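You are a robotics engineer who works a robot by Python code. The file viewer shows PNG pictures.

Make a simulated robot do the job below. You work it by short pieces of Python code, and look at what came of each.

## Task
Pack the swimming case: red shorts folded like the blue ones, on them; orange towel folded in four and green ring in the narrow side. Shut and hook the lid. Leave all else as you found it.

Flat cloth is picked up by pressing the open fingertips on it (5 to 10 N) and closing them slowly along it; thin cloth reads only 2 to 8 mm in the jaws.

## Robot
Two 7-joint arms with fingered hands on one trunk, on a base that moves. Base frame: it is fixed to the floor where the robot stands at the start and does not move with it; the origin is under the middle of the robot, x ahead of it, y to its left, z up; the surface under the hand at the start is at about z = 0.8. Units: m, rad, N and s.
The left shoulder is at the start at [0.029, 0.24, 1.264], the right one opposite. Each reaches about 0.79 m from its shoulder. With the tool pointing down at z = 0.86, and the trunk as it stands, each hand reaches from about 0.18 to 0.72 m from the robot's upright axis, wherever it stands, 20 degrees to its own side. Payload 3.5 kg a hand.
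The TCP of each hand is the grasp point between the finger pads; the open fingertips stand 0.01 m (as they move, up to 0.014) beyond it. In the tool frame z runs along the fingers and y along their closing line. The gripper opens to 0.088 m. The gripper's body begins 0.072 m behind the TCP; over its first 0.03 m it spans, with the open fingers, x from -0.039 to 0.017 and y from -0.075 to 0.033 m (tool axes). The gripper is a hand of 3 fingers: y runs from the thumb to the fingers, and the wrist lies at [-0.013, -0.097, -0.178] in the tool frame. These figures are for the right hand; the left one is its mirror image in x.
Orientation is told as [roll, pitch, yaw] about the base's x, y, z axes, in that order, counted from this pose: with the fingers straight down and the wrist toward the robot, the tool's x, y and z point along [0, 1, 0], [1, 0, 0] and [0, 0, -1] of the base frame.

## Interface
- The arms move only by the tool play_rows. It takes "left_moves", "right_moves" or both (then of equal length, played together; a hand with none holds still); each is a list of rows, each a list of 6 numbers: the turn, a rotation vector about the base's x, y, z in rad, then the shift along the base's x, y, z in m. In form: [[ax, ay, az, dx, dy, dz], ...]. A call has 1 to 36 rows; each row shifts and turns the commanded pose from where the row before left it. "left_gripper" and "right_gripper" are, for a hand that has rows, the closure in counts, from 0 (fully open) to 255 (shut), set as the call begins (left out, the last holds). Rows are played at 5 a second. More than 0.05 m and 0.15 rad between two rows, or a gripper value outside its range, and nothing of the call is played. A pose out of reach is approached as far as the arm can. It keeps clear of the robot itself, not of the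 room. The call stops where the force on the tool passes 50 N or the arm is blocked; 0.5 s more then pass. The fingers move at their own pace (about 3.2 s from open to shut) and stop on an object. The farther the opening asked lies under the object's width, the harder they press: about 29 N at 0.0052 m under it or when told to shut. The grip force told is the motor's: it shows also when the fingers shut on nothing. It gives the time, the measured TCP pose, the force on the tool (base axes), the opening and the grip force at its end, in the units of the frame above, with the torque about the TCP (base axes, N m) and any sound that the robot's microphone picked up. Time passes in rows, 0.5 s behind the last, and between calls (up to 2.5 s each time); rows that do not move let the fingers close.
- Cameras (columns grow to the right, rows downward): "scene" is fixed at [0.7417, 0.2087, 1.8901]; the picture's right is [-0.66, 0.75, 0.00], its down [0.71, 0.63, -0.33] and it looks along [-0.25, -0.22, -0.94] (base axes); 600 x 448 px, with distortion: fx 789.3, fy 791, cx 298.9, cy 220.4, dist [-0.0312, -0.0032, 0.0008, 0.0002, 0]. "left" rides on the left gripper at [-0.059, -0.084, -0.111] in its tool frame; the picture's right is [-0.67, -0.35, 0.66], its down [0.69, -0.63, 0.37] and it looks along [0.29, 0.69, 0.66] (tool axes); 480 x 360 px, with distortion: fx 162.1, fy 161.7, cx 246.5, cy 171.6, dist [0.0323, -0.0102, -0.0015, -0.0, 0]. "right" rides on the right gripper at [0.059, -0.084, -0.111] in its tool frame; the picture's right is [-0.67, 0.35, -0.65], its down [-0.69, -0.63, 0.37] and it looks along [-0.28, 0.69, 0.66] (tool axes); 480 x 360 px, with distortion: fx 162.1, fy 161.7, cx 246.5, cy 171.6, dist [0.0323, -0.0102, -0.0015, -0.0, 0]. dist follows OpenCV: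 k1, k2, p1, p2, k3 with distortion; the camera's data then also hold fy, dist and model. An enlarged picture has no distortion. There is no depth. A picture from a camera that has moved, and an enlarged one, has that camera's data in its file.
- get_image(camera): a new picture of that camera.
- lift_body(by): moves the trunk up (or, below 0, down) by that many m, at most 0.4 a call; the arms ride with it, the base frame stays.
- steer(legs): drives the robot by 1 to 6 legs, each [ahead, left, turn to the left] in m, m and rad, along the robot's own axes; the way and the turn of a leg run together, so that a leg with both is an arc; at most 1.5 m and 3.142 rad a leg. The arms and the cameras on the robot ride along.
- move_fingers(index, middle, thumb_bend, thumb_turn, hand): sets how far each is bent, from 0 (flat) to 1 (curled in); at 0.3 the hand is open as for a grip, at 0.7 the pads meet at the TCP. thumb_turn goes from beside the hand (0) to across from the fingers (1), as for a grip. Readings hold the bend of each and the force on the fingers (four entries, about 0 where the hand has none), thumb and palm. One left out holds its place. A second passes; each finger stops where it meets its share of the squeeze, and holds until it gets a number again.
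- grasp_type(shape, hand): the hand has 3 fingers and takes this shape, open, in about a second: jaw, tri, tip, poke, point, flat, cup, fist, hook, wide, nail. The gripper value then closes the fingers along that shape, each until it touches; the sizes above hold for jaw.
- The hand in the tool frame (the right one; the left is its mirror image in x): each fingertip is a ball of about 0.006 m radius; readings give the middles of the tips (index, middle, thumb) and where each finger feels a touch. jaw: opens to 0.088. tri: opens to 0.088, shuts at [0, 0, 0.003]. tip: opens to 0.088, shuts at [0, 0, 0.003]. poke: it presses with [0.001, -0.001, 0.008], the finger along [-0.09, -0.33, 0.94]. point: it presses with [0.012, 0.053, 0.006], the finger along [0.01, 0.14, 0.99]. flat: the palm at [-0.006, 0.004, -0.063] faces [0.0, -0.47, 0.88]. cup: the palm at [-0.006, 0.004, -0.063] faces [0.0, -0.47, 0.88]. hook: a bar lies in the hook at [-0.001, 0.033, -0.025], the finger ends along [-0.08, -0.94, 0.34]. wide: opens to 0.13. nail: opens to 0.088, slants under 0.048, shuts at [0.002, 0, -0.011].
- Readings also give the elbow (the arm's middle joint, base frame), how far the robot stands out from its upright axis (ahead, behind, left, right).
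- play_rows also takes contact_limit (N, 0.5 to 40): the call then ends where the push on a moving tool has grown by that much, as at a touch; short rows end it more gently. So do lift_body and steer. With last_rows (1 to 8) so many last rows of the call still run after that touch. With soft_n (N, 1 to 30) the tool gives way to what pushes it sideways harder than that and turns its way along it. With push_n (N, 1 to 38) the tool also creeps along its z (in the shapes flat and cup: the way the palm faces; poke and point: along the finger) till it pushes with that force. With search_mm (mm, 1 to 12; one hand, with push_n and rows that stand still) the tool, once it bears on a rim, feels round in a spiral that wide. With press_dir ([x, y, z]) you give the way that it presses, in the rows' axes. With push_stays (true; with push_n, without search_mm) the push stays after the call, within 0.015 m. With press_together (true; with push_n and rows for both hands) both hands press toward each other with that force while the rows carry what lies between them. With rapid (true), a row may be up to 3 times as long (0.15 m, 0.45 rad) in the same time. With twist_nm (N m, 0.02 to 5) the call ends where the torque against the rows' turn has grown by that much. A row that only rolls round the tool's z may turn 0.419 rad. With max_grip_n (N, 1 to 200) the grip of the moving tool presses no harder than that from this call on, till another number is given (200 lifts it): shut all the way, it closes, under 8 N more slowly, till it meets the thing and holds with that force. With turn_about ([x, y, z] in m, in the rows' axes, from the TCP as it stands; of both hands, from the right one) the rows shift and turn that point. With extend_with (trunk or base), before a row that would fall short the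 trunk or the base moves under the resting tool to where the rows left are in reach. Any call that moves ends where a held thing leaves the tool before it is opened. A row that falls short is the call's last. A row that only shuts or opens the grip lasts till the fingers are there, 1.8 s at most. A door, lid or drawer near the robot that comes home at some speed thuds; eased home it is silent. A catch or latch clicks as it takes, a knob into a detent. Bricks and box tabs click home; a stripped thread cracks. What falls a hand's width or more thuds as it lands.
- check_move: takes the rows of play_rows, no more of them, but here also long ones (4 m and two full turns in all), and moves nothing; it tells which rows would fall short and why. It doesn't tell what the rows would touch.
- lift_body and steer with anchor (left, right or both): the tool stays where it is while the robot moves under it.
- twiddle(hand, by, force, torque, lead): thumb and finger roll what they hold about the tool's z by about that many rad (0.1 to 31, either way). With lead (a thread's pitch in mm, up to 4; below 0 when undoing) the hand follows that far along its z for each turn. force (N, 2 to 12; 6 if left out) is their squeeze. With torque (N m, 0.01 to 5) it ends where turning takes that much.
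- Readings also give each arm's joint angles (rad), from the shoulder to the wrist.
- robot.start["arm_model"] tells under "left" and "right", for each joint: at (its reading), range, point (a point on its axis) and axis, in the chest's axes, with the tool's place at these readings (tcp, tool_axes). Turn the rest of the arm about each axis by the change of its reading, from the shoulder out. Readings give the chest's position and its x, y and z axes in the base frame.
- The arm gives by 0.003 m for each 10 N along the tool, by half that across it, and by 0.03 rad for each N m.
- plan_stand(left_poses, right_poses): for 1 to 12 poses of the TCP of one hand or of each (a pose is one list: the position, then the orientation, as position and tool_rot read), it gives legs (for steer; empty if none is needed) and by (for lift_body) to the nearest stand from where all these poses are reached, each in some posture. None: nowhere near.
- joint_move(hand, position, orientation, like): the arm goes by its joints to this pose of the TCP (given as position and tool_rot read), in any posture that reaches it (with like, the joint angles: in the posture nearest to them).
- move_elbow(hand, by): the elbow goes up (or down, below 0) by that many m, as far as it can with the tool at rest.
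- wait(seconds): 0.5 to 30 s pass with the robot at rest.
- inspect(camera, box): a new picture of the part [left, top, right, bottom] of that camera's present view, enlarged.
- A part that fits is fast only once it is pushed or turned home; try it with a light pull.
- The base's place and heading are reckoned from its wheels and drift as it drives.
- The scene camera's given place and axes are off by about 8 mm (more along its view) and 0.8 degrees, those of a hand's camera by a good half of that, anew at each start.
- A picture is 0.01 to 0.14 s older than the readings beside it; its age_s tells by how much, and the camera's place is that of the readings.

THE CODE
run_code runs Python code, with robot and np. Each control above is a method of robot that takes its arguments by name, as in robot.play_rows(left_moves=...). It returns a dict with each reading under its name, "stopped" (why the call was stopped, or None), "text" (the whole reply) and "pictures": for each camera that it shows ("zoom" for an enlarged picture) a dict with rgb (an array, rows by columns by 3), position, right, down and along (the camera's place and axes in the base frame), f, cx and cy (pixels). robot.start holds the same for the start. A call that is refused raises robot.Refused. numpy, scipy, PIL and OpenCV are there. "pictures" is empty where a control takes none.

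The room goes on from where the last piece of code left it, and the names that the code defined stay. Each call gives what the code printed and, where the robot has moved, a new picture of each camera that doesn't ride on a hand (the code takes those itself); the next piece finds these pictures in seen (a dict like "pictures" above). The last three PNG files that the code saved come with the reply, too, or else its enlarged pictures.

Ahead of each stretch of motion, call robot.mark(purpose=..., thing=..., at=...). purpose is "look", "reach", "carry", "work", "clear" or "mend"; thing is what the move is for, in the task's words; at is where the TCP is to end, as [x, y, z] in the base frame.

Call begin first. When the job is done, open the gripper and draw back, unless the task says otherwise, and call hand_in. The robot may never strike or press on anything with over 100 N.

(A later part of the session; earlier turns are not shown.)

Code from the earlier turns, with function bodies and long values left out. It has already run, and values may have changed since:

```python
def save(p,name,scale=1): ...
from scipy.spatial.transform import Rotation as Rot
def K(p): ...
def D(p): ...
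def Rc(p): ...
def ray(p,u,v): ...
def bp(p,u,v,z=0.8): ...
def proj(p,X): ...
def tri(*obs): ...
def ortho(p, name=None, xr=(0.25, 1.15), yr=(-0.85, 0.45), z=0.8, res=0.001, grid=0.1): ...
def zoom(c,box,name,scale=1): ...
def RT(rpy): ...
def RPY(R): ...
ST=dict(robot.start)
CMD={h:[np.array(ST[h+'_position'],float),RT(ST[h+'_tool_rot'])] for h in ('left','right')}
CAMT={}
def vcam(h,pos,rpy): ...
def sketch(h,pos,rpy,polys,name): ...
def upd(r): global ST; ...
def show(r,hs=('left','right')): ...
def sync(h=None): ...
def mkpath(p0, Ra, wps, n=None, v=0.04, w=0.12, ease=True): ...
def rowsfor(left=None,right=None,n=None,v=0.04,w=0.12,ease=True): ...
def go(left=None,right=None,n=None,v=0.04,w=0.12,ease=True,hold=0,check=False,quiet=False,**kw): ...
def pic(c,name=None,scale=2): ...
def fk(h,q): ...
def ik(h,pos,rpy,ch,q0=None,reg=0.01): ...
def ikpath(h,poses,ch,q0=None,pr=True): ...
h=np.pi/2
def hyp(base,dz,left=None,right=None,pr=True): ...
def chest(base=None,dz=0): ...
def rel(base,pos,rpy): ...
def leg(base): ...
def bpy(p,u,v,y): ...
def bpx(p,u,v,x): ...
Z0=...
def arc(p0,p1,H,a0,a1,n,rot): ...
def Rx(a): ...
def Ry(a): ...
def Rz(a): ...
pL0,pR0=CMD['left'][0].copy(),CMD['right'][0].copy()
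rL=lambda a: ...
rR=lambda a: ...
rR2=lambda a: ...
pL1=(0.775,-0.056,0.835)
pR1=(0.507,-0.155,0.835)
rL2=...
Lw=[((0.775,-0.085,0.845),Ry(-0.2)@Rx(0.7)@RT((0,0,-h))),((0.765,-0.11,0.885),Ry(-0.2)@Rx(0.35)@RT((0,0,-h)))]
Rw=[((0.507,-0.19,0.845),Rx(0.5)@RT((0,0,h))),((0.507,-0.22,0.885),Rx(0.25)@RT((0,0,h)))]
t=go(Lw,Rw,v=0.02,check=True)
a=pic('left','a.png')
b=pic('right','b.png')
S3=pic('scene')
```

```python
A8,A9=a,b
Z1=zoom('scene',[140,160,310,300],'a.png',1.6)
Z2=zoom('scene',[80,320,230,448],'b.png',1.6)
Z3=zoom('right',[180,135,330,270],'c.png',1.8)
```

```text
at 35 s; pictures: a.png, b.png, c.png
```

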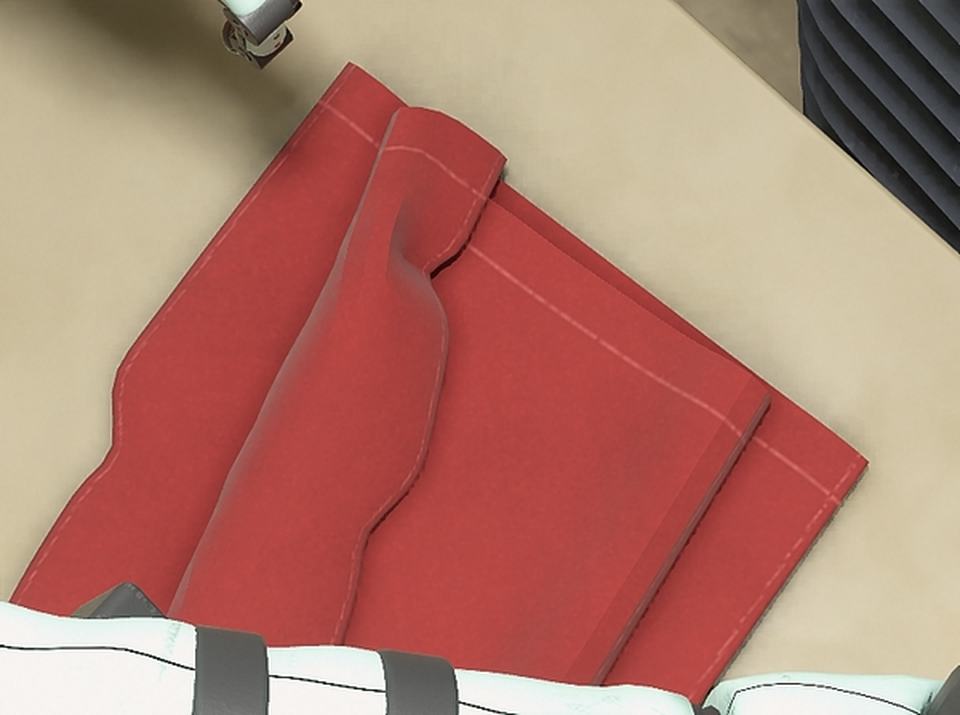

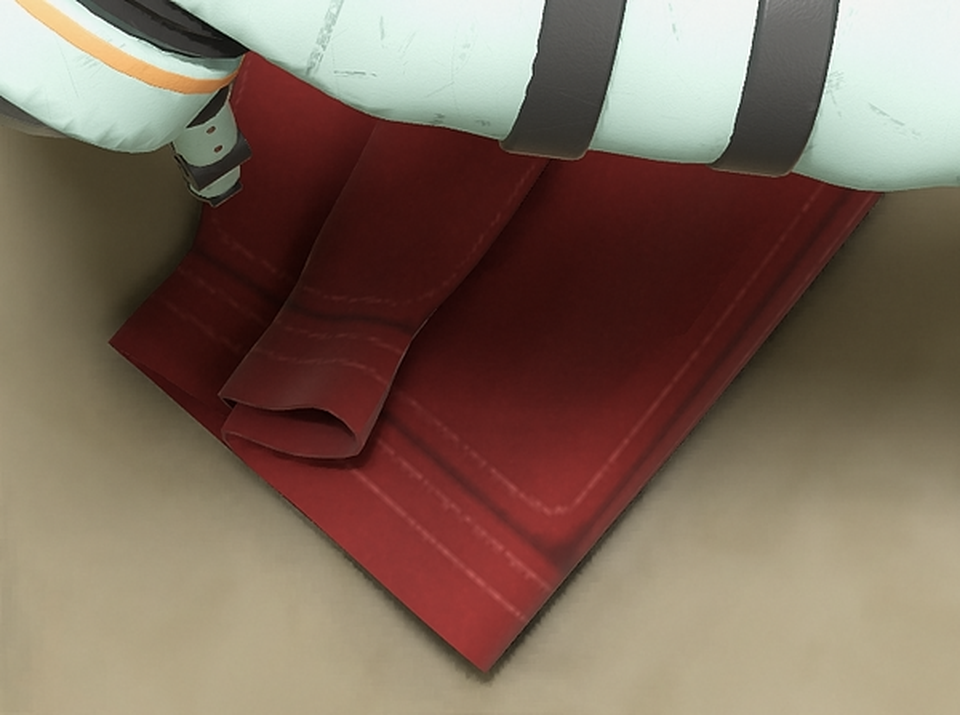

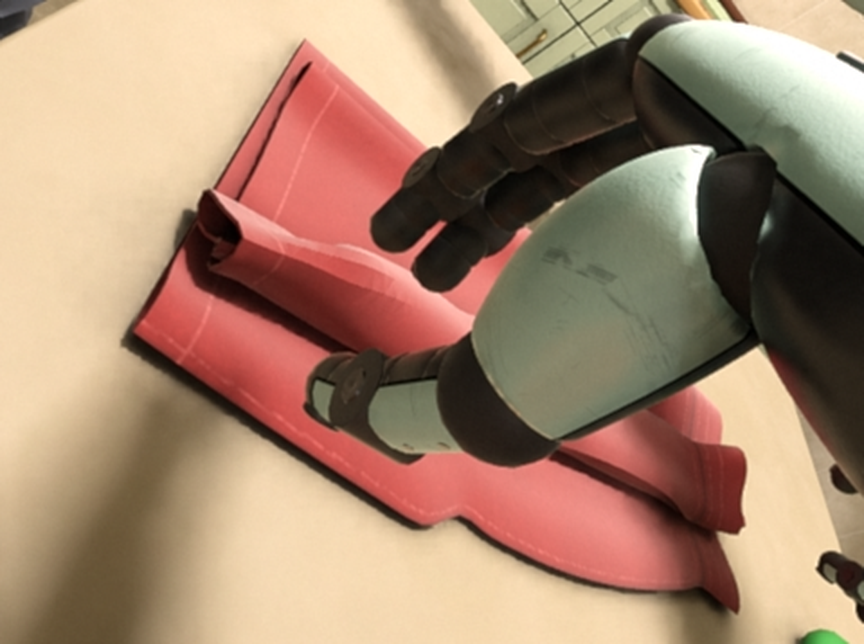

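```python
RLb=Rz(0.3)@Rx(-0.45)@RT((0,0,-h)); RRb=Rz(0.3)@Rx(-0.45)@RT((0,0,h))
tipL=np.array([0,-0.036,0.003]);tipR=np.array([-0.002,0.036,0.003])
def at(tip,R,t): return (np.array(tip)-R@t,R)
sL=np.array([0.730,-0.037,0.8145]);sR=np.array([0.550,-0.096,0.8145])
Lw=[at(sL+[0,0.0,0.045],RLb,tipL),at(sL+[0,0,0.008],RLb,tipL)]
Rw=[at(sR+[0,0.0,0.045],RRb,tipR),at(sR+[0,0,0.008],RRb,tipR)]
t=go(Lw,Rw,v=0.03,check=True)
ikpath('left',Lw,chest(),ST['left_joint angles']);ikpath('right',Rw,chest(),ST['right_joint angles'])
if 'every row' in t:
    robot.mark(purpose='mend',thing='red shorts',at=list(Lw[-1][0]))
    r=go(Lw,Rw,v=0.03,left_gripper=80,right_gripper=80); print(r['left_elbow'],r['right_elbow'])
    def tips(hh): return np.array(ST[hh+'_position'])+np.array(ST[hh+'_fingertips'])@RT(ST[hh+'_tool_rot']).T
    print(tips('left'),tips('right'))
    zoom('left',[170,130,350,280],'a.png',1.5);zoom('right',[160,110,340,260],'b.png',1.5);
```

```text
every row is in reach
left fingertips at the last pose, as now bent (base frame): [[0.741, -0.086, 0.845], [0.754, -0.082, 0.845], [0.734, -0.049, 0.828]]
right fingertips at the last pose, as now bent (base frame): [[0.548, -0.113, 0.827], [0.561, -0.108, 0.827], [0.563, -0.145, 0.844]]
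left [ 0.74 -0.07  0.88] q [ 0.65  0.2  -0.11  1.55  1.45 -1.41 -0.38] err 0.000 0.00 elbow [0.46 0.21 0.9 ] wrist [0.7  0.09 1.  ]
left [ 0.74 -0.07  0.84] q [ 0.61  0.17 -0.1   1.47  1.44 -1.35 -0.51] err 0.000 0.00 elbow [0.45 0.2  0.89] wrist [0.7  0.09 0.96]
right [ 0.56 -0.13  0.88] q [ 1.46  0.7  -1.38  1.91  1.94 -1.51 -0.08] err 0.000 0.00 elbow [ 0.49 -0.4   1.12] wrist [ 0.57 -0.13  1.08]
right [ 0.56 -0.13  0.84] q [ 1.39  0.66 -1.41  1.87  1.85 -1.47 -0.12] err 0.000 0.00 elbow [ 0.49 -0.4   1.1 ] wrist [ 0.57 -0.13  1.04]
t 38.4 stopped None
left pos [0.7402, -0.0663, 0.839] rot [0.0, -0.447, -1.269] F [0.9, 1.4, 2.7] w 0.0582 g 0.1 ff [0.1, 0.0, 0.0, 0.0, 0.1, 0.0]
right pos [0.5578, -0.1266, 0.8377] rot [0.0, 0.45, 1.867] F [-0.2, 1.2, 1.2] w 0.0603 g 0.0 ff [0.0, 0.0, 0.0, 0.0, 0.0, 0.0]
left joints allow a turn about the tool's z of [3.665, -1.047]
right joints allow a turn about the tool's z of [1.92, -4.014]
[0.456, 0.236, 0.905] [0.484, -0.4, 1.103]
[[ 0.7453 -0.1002  0.8518]
 [ 0.7594 -0.096   0.8526]
 [ 0.7316 -0.0352  0.8211]] [[ 0.5436 -0.0988  0.8197]
 [ 0.5574 -0.0941  0.8193]
 [ 0.5687 -0.1603  0.851 ]]
at 38 s; pictures: scene, a.png, b.png
```

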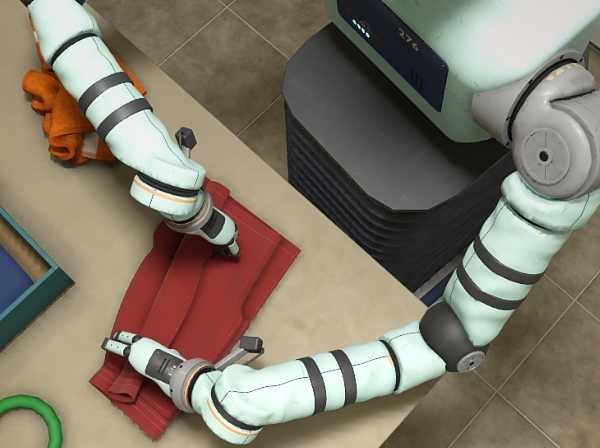

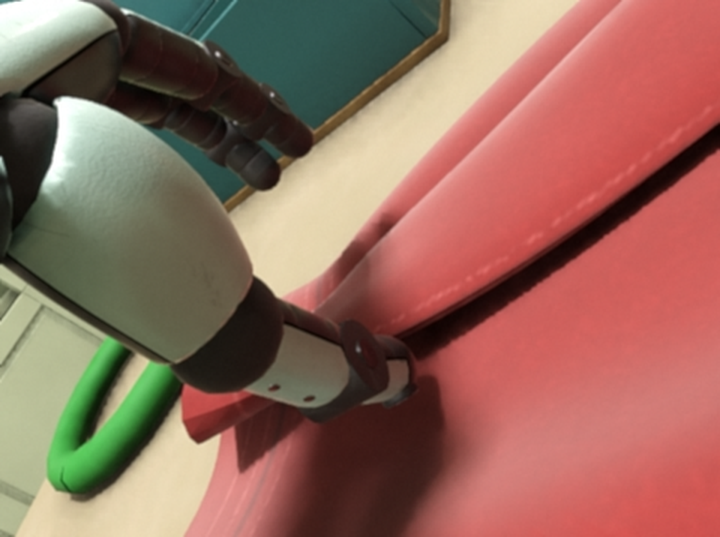

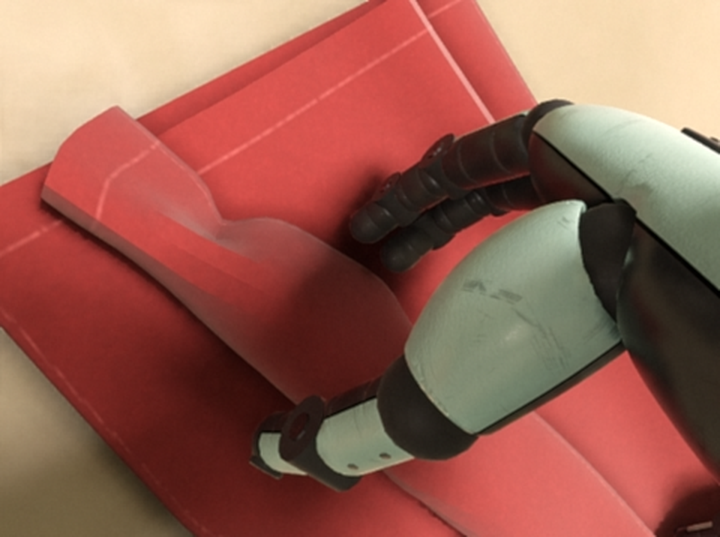

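```python
n=np.array([0.3,-0.954,0]);up=np.array([0,0,1.])
pl,pr=CMD['left'][0].copy(),CMD['right'][0].copy()
Lw=[(pl+n*0.008-up*0.004,None),(pl+n*0.03-up*0.002,None),(pl+n*0.055+up*0.008,None),(pl+n*0.082+up*0.012,None),(pl+n*0.095+up*0.04,None)]
Rw=[(pr+n*0.008-up*0.005,None),(pr+n*0.035-up*0.003,None),(pr+n*0.065+up*0.008,None),(pr+n*0.098+up*0.012,None),(pr+n*0.112+up*0.04,None)]
t=go(Lw,Rw,v=0.008,check=True)
if 'every row' in t:
    robot.mark(purpose='mend',thing='red shorts',at=list(Lw[-1][0]))
    r=go(Lw,Rw,v=0.008)
    a=pic('left','a.png');b=pic('right','b.png');S3=pic('scene')
    ortho(S3,'c.png',xr=(0.4,0.9),yr=(-0.3,0.3),z=0.81,res=0.0007,grid=0.05)
```

```text
every row is in reach
left fingertips at the last pose, as now bent (base frame): [[0.774, -0.191, 0.891], [0.787, -0.187, 0.891], [0.759, -0.127, 0.861]]
right fingertips at the last pose, as now bent (base frame): [[0.577, -0.205, 0.86], [0.591, -0.201, 0.86], [0.601, -0.266, 0.891]]
t 43.4 stopped None
left pos [0.7683, -0.1571, 0.8781] rot [-0.002, -0.447, -1.269] F [-0.8, 0.7, 2.4] w 0.0582 g 0.2 ff [0.1, 0.1, 0.0, 0.0, 0.1, 0.1]
right pos [0.5912, -0.233, 0.8775] rot [0.0, 0.449, 1.868] F [0.4, 0.5, -0.2] w 0.0603 g 0.0 ff [0.1, 0.1, 0.0, 0.0, 0.0, 0.1]
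left joints allow a turn about the tool's z of [0.873, -1.222]
right joints allow a turn about the tool's z of [2.094, -3.84]
at 43 s; pictures: scene, a.png, b.png, c.png
```

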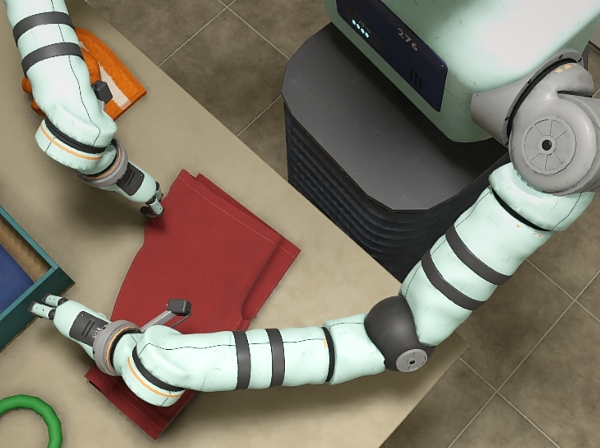

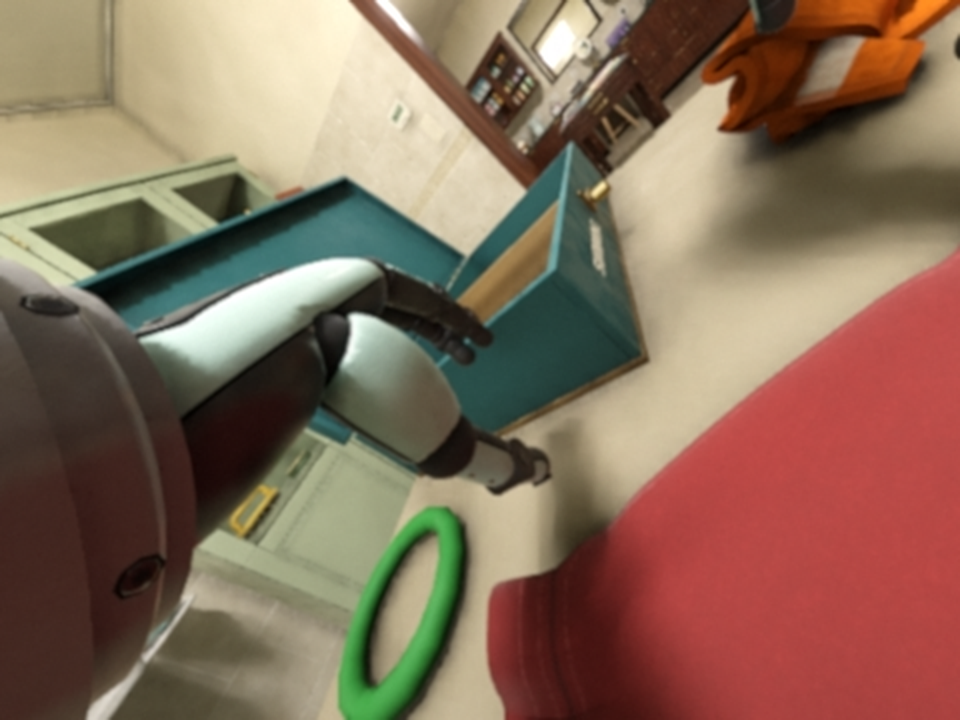

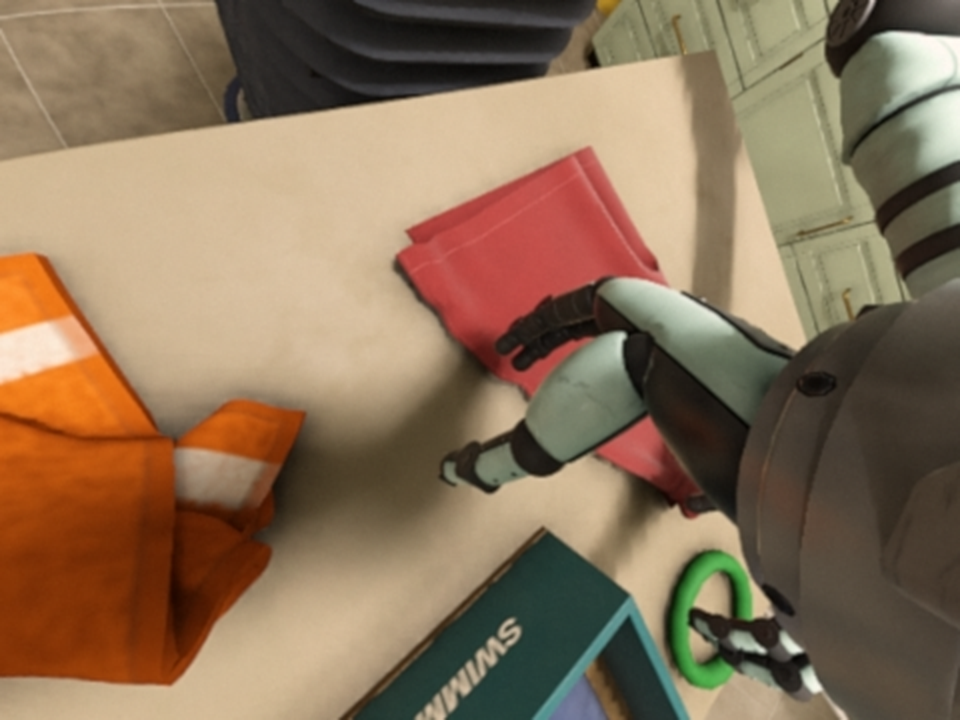

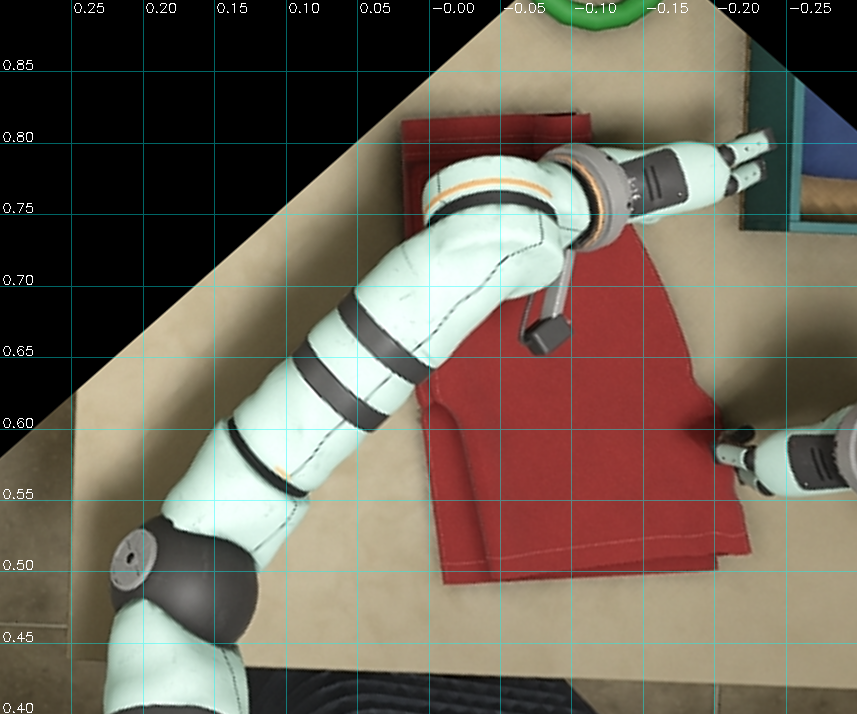

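```python
RLc=Rz(0.06-0.18)@Rx(-0.13)@RT((0,-0.03,0)); RRc=Rz(0.06+0.18)@Rx(0.13)@RT((0,-0.03,0))
gL=np.array([0.635,-0.021,0.826]);gR=np.array([0.642,-0.139,0.826])
Lw=[((0.68,-0.03,0.90),Rz(-0.55)@Rx(-0.25)@RT((0,0,0))),(gL+up*0.035,RLc),(gL,RLc)]
Rw=[((0.61,-0.19,0.90),Rz(0.75)@RT((0,0,0))),(gR+up*0.035,RRc),(gR,RRc)]
t=go(Lw,Rw,v=0.03,check=True)
o=rowsfor(Lw,Rw,v=0.03)
def camtrack(o):
    out={}
    for hh in o:
        p,R=CMD[hh][0].copy(),CMD[hh][1].copy();L=[]
        for r_ in o[hh][0]:
            p=p+np.array(r_[3:]);R=Rot.from_rotvec(r_[:3]).as_matrix()@R;L.append((p.copy(),R.copy(),p+R@CAMT[hh][0]))
        out[hh]=L
    return out
ct=camtrack(o);print([round(float(np.linalg.norm(a[2]-b[2])),3) for a,b in zip(ct['left'],ct['right'])])
if 'every row' in t:
    robot.mark(purpose='reach',thing='red shorts',at=list(gL))
    r=go(Lw,Rw,v=0.03,left_gripper=100,right_gripper=100); print(r['left_elbow'],r['right_elbow']);print(tips('left'),tips('right'))
    a=pic('left','a.png');b=pic('right','b.png');S3=pic('scene')
    ortho(S3,'c.png',xr=(0.4,0.9),yr=(-0.3,0.3),z=0.81,res=0.0007,grid=0.05)
```

```text
every row is in reach
left fingertips at the last pose, as now bent (base frame): [[0.671, -0.03, 0.822], [0.672, -0.017, 0.821], [0.6, -0.017, 0.821]]
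right fingertips at the last pose, as now bent (base frame): [[0.676, -0.125, 0.822], [0.68, -0.139, 0.82], [0.606, -0.147, 0.819]]
[0.268, 0.27, 0.274, 0.275, 0.274, 0.271, 0.264, 0.255, 0.242, 0.227, 0.205, 0.175, 0.138, 0.102, 0.073, 0.063, 0.063, 0.063]
t 47.5 stopped None
left pos [0.6354, -0.0201, 0.8235] rot [-0.126, -0.025, -0.115] F [-0.4, 0.4, 0.2] w 0.053 g 0.1 ff [0.0, 0.0, 0.0, 0.0, 0.0, 0.1]
right pos [0.6418, -0.1384, 0.823] rot [0.129, -0.025, 0.239] F [0.0, 0.3, 0.8] w 0.0539 g 0.0 ff [0.1, 0.0, 0.0, 0.0, 0.0, 0.0]
left joints allow a turn about the tool's z of [5.411, -0.698]
right joints allow a turn about the tool's z of [1.047, -0.698]
[0.426, 0.27, 0.892] [0.424, -0.452, 1.035]
[[ 0.6665 -0.0299  0.8224]
 [ 0.6684 -0.0151  0.8202]
 [ 0.6032 -0.0169  0.8193]] [[ 0.6719 -0.1257  0.8216]
 [ 0.6759 -0.1385  0.8195]
 [ 0.6099 -0.1461  0.8191]]
at 47 s; pictures: scene, a.png, b.png, c.png
```

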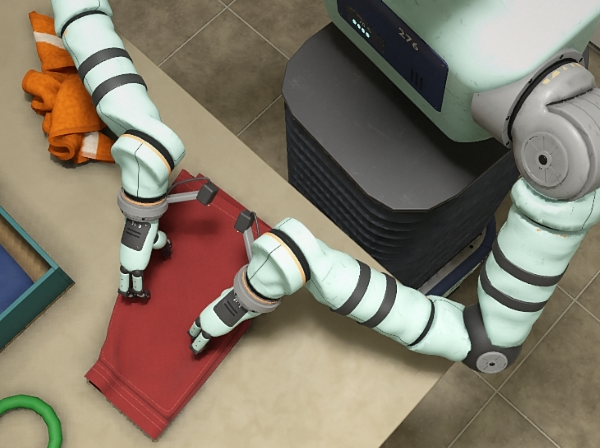

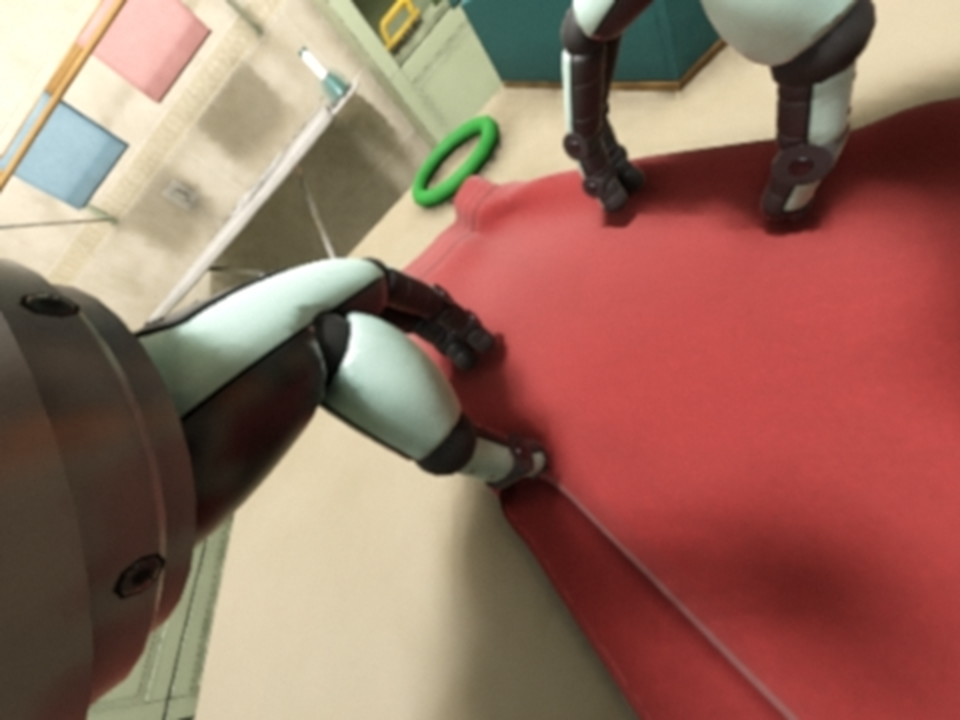

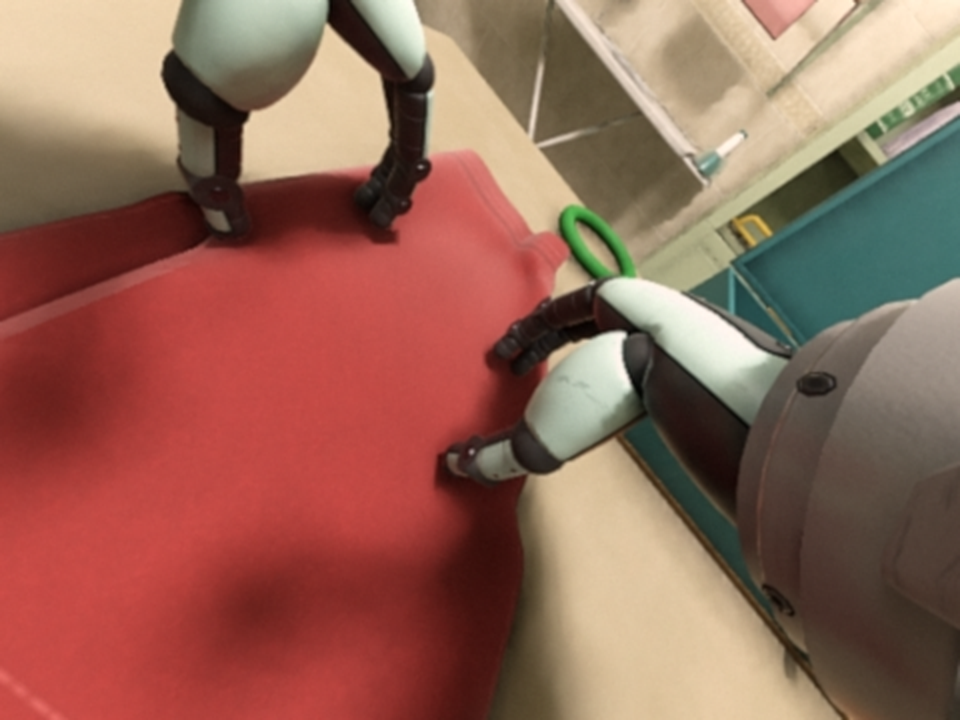

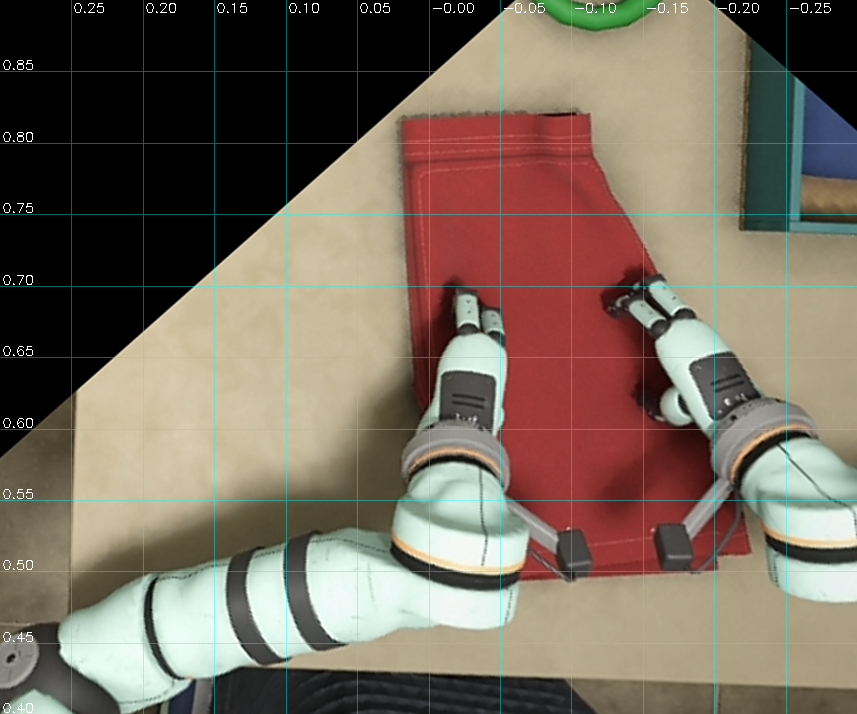

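```python
r=go([((0.637,-0.026,0.8195),None)],[((0.643,-0.143,0.8195),None)],n=2,hold=7,push_n=8,press_dir=[0,0,-1])
print(tips('left'),tips('right'))
if r['left_contact_force'][2]<5.5 or r['right_contact_force'][2]<5.5:
    r=upd(robot.play_rows(left_moves=Z0*4,right_moves=Z0*4,push_n=8,press_dir=[0,0,-1]));sync();show(r)
robot.mark(purpose='work',thing='red shorts',at=list(CMD['left'][0]))
r=upd(robot.play_rows(left_moves=Z0*6,right_moves=Z0*6,push_n=8,press_dir=[0,0,-1],left_gripper=255,right_gripper=255)); sync(); show(r); print(r['left_fingertips'],r['right_fingertips'])
a=pic('left','a.png');b=pic('right','b.png')
```

```text
t 49.8 stopped None
left pos [0.6367, -0.0252, 0.8138] rot [-0.126, -0.028, -0.115] F [-0.6, 1.9, 8.1] w 0.053 g 0.1 ff [0.0, 0.1, 0.0, 0.0, 0.0, 0.0]
right pos [0.6433, -0.1416, 0.8131] rot [0.129, -0.028, 0.232] F [0.4, 1.6, 8.5] w 0.0531 g 0.0 ff [0.0, 0.0, 0.0, 0.0, 0.0, 0.0]
left_mean force [0.05, 2.02, 6.75]
right_mean force [1.02, 0.83, 7.1]
left joints allow a turn about the tool's z of [5.411, -0.873]
right joints allow a turn about the tool's z of [1.222, -0.698]
[[ 0.6678 -0.035   0.8128]
 [ 0.6697 -0.0202  0.8106]
 [ 0.603  -0.021   0.8105]] [[ 0.6735 -0.1291  0.8118]
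 [ 0.6779 -0.1435  0.8096]
 [ 0.6105 -0.1495  0.8101]]
t 54.0 stopped None
left pos [0.6366, -0.0257, 0.8147] rot [-0.131, -0.026, -0.117] F [-1.0, 2.0, 7.0] w 0.0 g 29.1 ff [0.1, 0.0, 0.0, 0.0, 0.0, 0.1]
right pos [0.6432, -0.1415, 0.8137] rot [0.131, -0.03, 0.234] F [0.6, 1.9, 8.2] w 0.0 g 28.8 ff [0.0, 0.1, 0.1, 0.1, 0.0, 0.0]
left_mean force [0.26, 1.01, 7.3]
right_mean force [0.72, 2.45, 7.37]
left joints allow a turn about the tool's z of [5.411, -0.873]
right joints allow a turn about the tool's z of [1.222, -0.698]
[[-0.0043, 0.0023, 0.0034], [0.0079, 0.001, 0.0016], [-0.0009, -0.0135, 0.003]] [[0.0062, 0.0016, 0.0024], [-0.0081, 0.0042, 0.0025], [0.0009, -0.0143, 0.0027]]
at 54 s; pictures: scene, a.png, b.png
```

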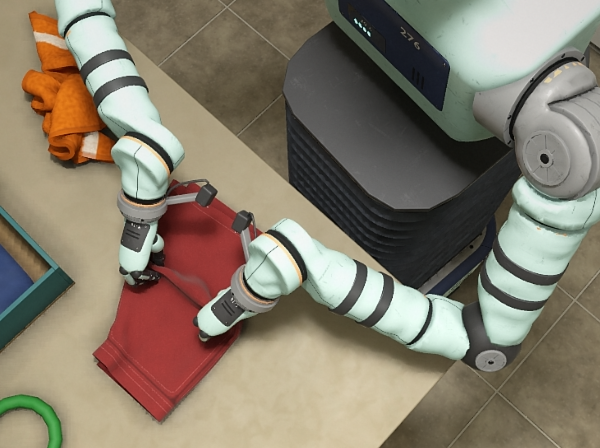

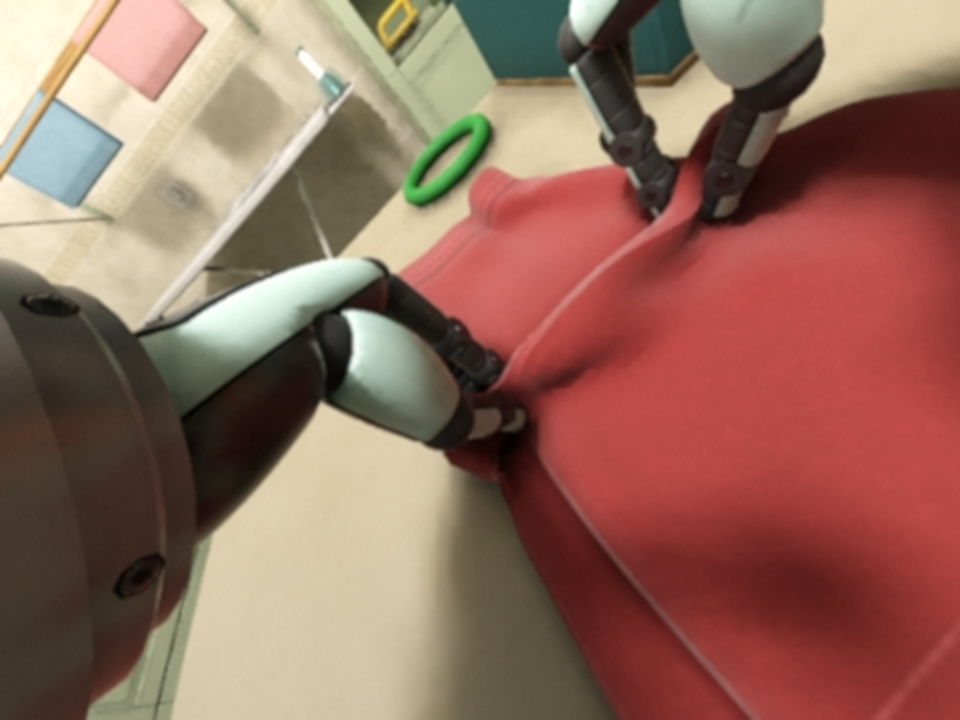

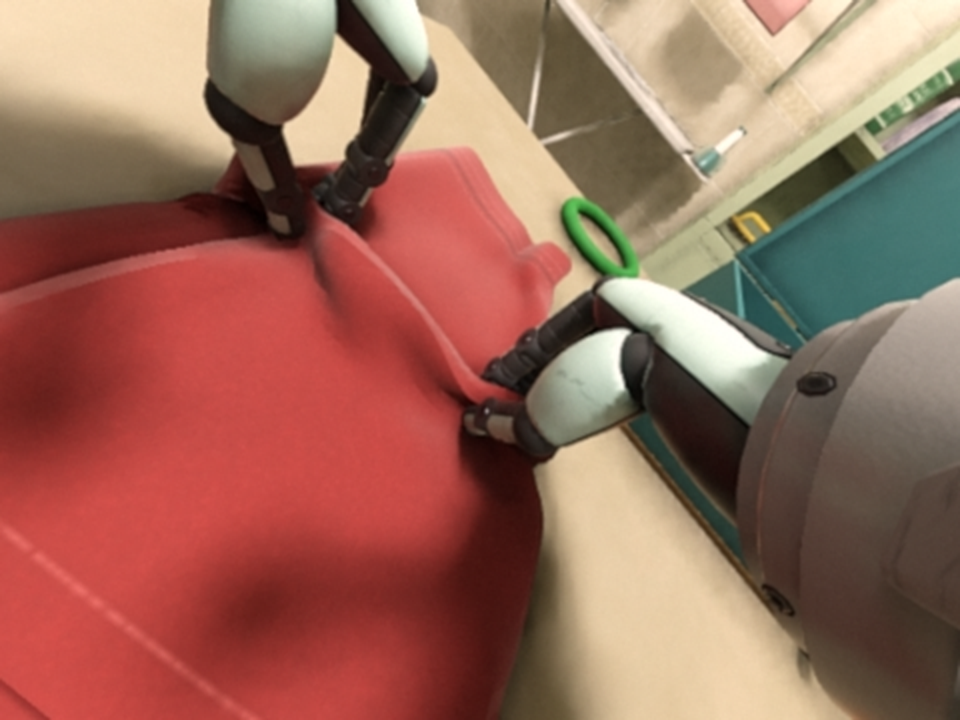

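```python
robot.mark(purpose='carry',thing='red shorts',at=[0.78,-0.29,0.87])
pl,pr=CMD['left'][0].copy(),CMD['right'][0].copy()
r=go([(pl+up*0.11,None)],[(pr+up*0.11,None)],v=0.015)
a=pic('left','a.png');b=pic('right','b.png');zoom('scene',[80,170,300,430],'c.png',1.5);
```

```text
t 56.1 stopped None
left pos [0.6374, -0.0262, 0.9218] rot [-0.129, -0.024, -0.117] F [1.4, 0.8, -0.2] w 0.0 g 29.2 ff [0.1, 0.1, 0.1, 0.0, 0.0, 0.0]
right pos [0.6428, -0.1424, 0.9199] rot [0.129, -0.028, 0.232] F [-1.0, 1.9, -0.8] w 0.0 g 28.7 ff [0.0, 0.0, 0.0, 0.1, 0.1, 0.1]
left joints allow a turn about the tool's z of [5.585, -0.349]
right joints allow a turn about the tool's z of [1.047, -2.618]
at 56 s; pictures: scene, a.png, b.png, c.png
```

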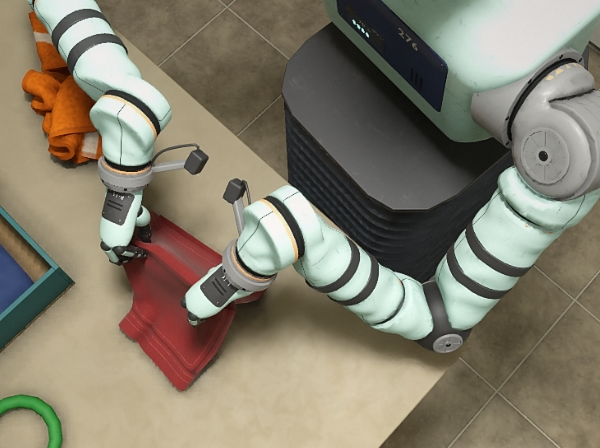

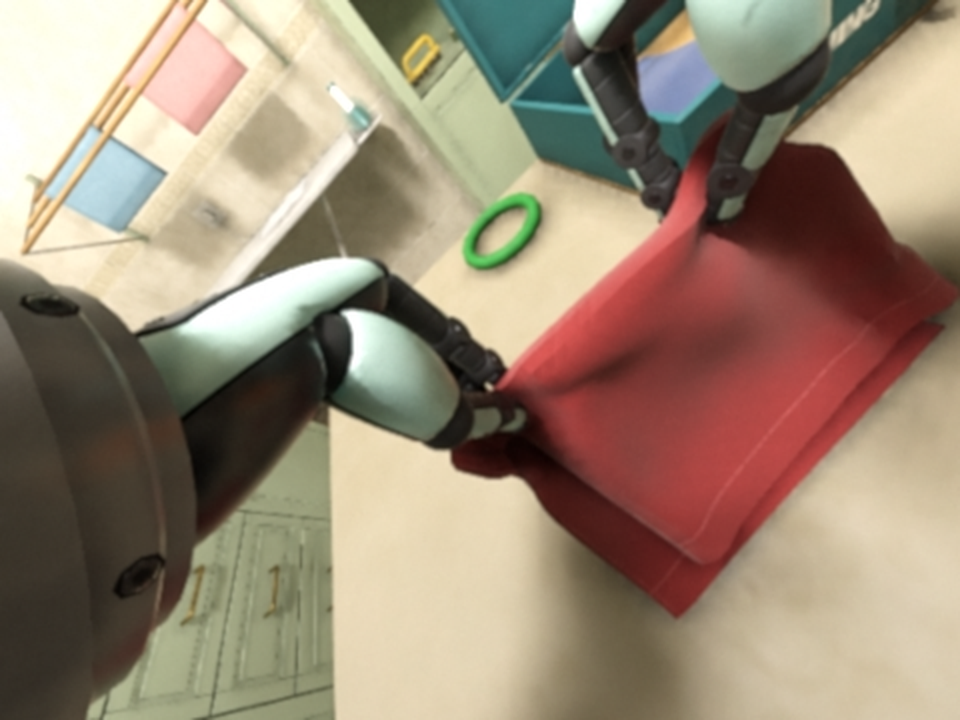

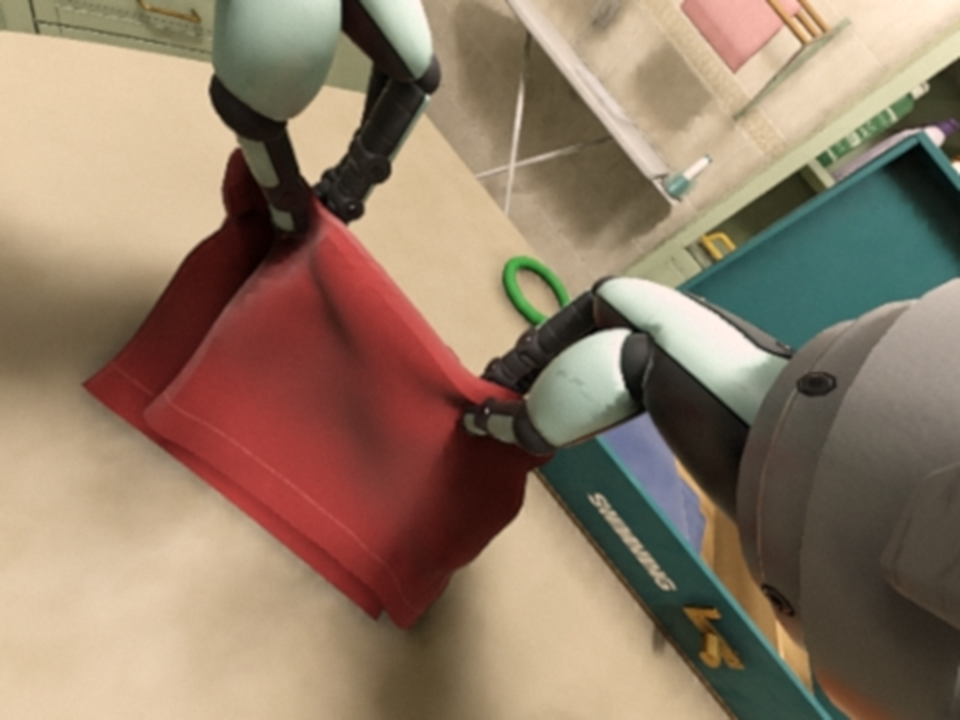

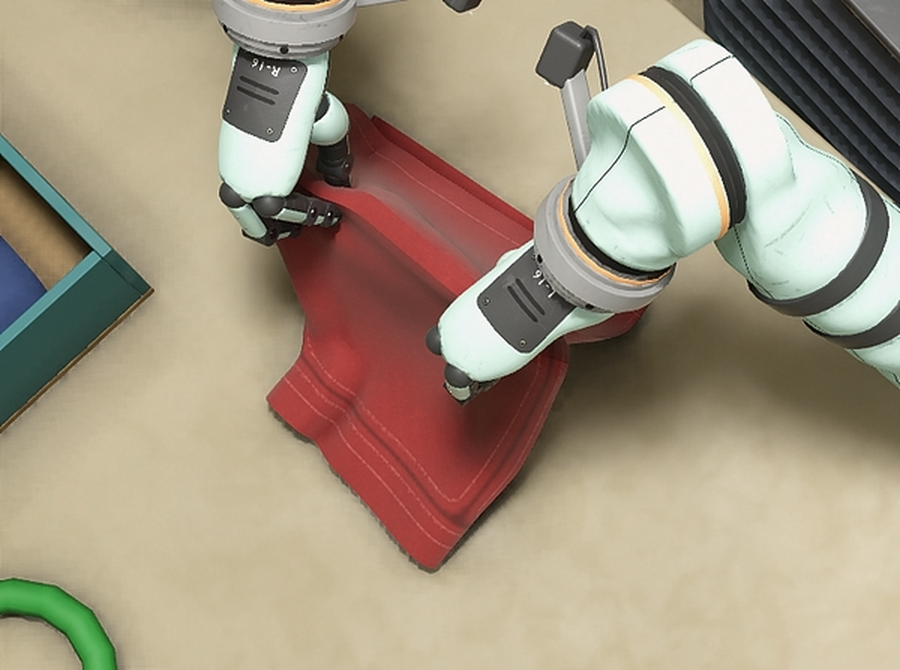

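```python
pl,pr=CMD['left'][0].copy(),CMD['right'][0].copy()
Lw=[(pl+np.array([0.015,0,0.17]),Ry(-0.2)@CMD['left'][1])];Rw=[(pr+np.array([0.015,0,0.172]),Ry(-0.2)@CMD['right'][1])]
t=go(Lw,Rw,v=0.025,check=True)
if 'every row' in t:
    r=go(Lw,Rw,v=0.025);print(r['left_elbow'],r['right_elbow'])
    a=pic('left','a.png');b=pic('right','b.png')
    ortho(b,'c.png',xr=(0.35,1.1),yr=(-0.75,0.1),z=0.80,res=0.001,grid=0.05)
```

```text
every row is in reach
left fingertips at the last pose, as now bent (base frame): [[0.654, -0.031, 1.09], [0.655, -0.017, 1.089], [0.64, -0.026, 1.086]]
right fingertips at the last pose, as now bent (base frame): [[0.658, -0.136, 1.09], [0.665, -0.149, 1.09], [0.645, -0.145, 1.086]]
t 58.4 stopped None
left pos [0.6534, -0.0258, 1.0912] rot [-0.106, -0.22, -0.122] F [2.1, 0.2, 0.3] w 0.0 g 28.9 ff [0.0, 0.0, 0.0, 0.1, 0.1, 0.0]
right pos [0.6585, -0.1428, 1.092] rot [0.082, -0.225, 0.237] F [1.1, 2.3, -1.0] w 0.0 g 28.8 ff [0.0, 0.0, 0.1, 0.1, 0.1, 0.0]
left joints allow a turn about the tool's z of [2.618, -0.349]
right joints allow a turn about the tool's z of [1.92, -2.269]
[0.578, 0.258, 1.089] [0.443, -0.468, 1.189]
at 59 s; pictures: scene, a.png, b.png, c.png
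```

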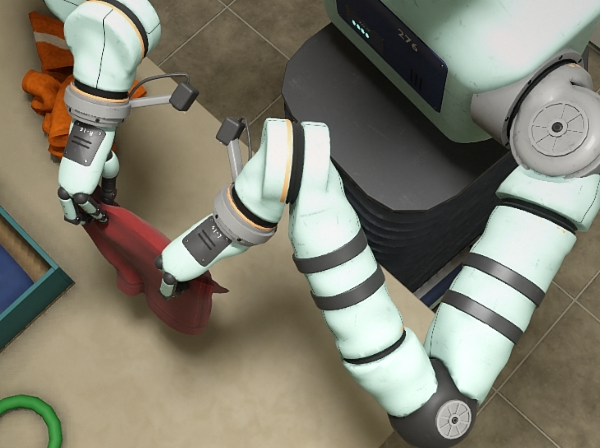

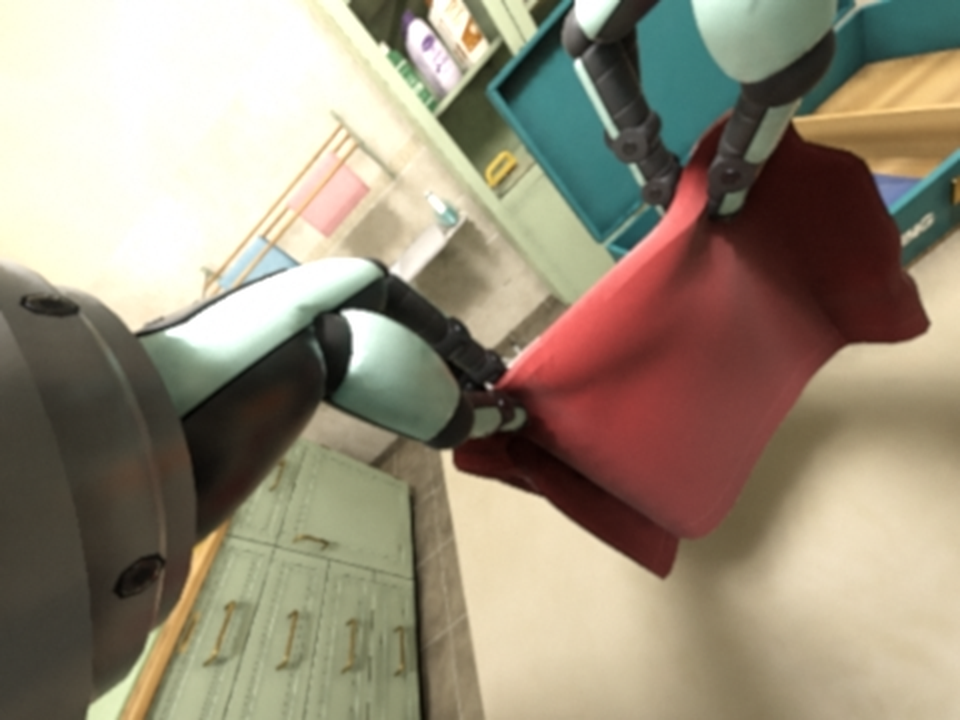

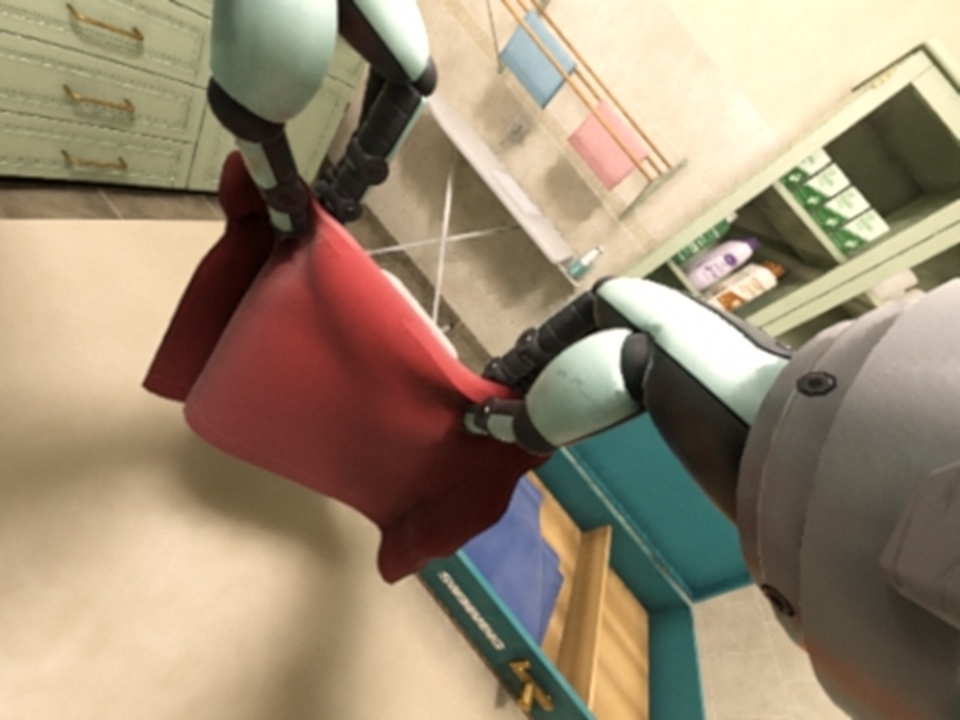

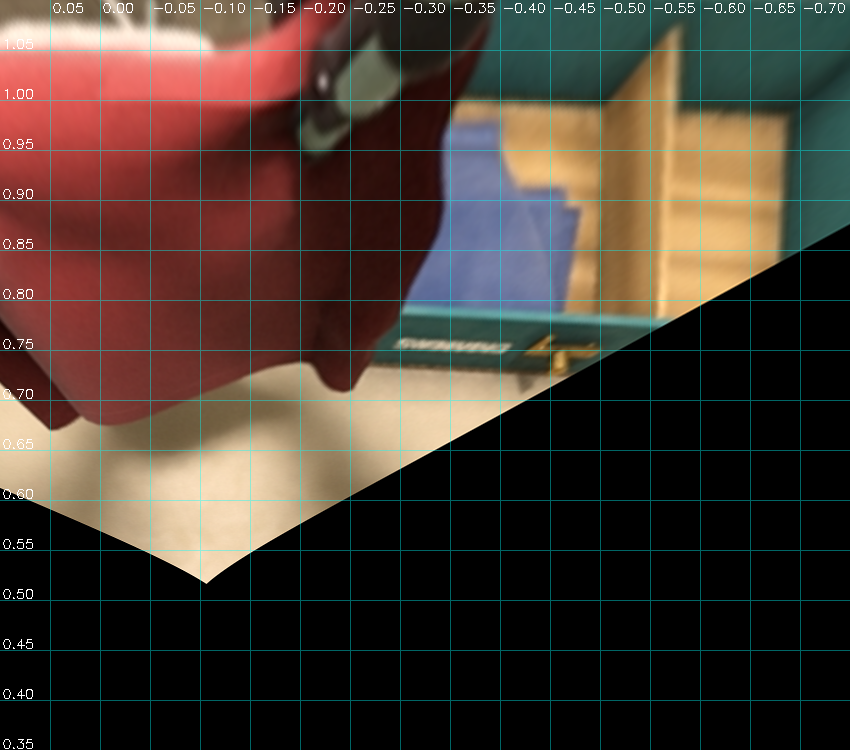

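```python
A10,A11=a,b
def shortspose(x,z,tilt,yc=-0.345,yaw=-0.04):
    # both hands rigidly as they hold the crease
    c0=(gLh+gRh)/2; T=Rz(yaw)@Ry(-tilt)@Rz(-0.06)
    c=np.array([x,yc,z])
    return (c+T@(gLh-c0),T@RLc),(c+T@(gRh-c0),T@RRc)
gLh=np.array([0.637,-0.026,0]);gRh=np.array([0.643,-0.142,0])
path=[(0.8,1.09,0.35),(0.935,1.07,0.55),(0.935,1.01,0.55),(0.86,0.93,0.35),(0.78,0.865,0.1)]
def toRPY(W): return [(p,RPY(R)) for p,R in W]
PP=[shortspose(*q) for q in path]
ok=[]
for base in [(0.172,-0.33,-0.04),(0.172,-0.35,-0.04)]:
    hyp(base,0,toRPY([x[0] for x in PP]),toRPY([x[1] for x in PP]))
```

```text
(0.172, -0.33, -0.04) 0 every row is in reach
left fingertips at the last pose, as now bent (base frame): [[0.795, -0.058, 0.859], [0.8, -0.045, 0.858], [0.783, -0.05, 0.858]]
right fingertips at the last pose, as now bent (base frame): [[0.777, -0.162, 0.859], [0.78, -0.175, 0.857], [0.763, -0.167, 0.857]]
(0.172, -0.35, -0.04) 0 every row is in reach
left fingertips at the last pose, as now bent (base frame): [[0.797, -0.038, 0.859], [0.802, -0.025, 0.858], [0.785, -0.03, 0.858]]
right fingertips at the last pose, as now bent (base frame): [[0.779, -0.142, 0.859], [0.783, -0.156, 0.857], [0.765, -0.147, 0.857]]
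at 61 s; pictures: scene
```

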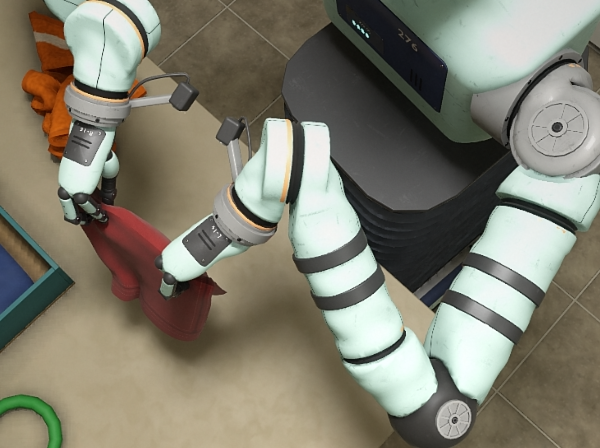

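```python
B2=(0.168,-0.33,-0.04)
print(leg(B2))
r=upd(robot.steer(legs=[leg(B2)])); sync(); show(r); print(r['robot x, y, heading'],r['left_elbow'],r['right_elbow'])
A12=pic('left','a.png');A13=pic('right','b.png');S4=pic('scene')
```

```text
[0.014628057949578263, -0.30171525544561506, 0.10899999999999999]
t 63.7 stopped None
left pos [0.6335, -0.2768, 1.0914] rot [-0.106, -0.22, -0.014] F [1.8, -0.1, 2.2] w 0.0 g 28.8 ff [0.0, 0.0, 0.0, 0.0, 0.0, 0.0]
right pos [0.6519, -0.3922, 1.0918] rot [0.084, -0.225, 0.346] F [0.0, 2.8, -0.9] w 0.0 g 29.0 ff [0.0, 0.1, 0.1, 0.0, 0.1, 0.1]
[0.1654, -0.3234, -0.041] [0.528, -0.002, 1.089] [0.473, -0.737, 1.188]
at 65 s; pictures: scene, a.png, b.png
```

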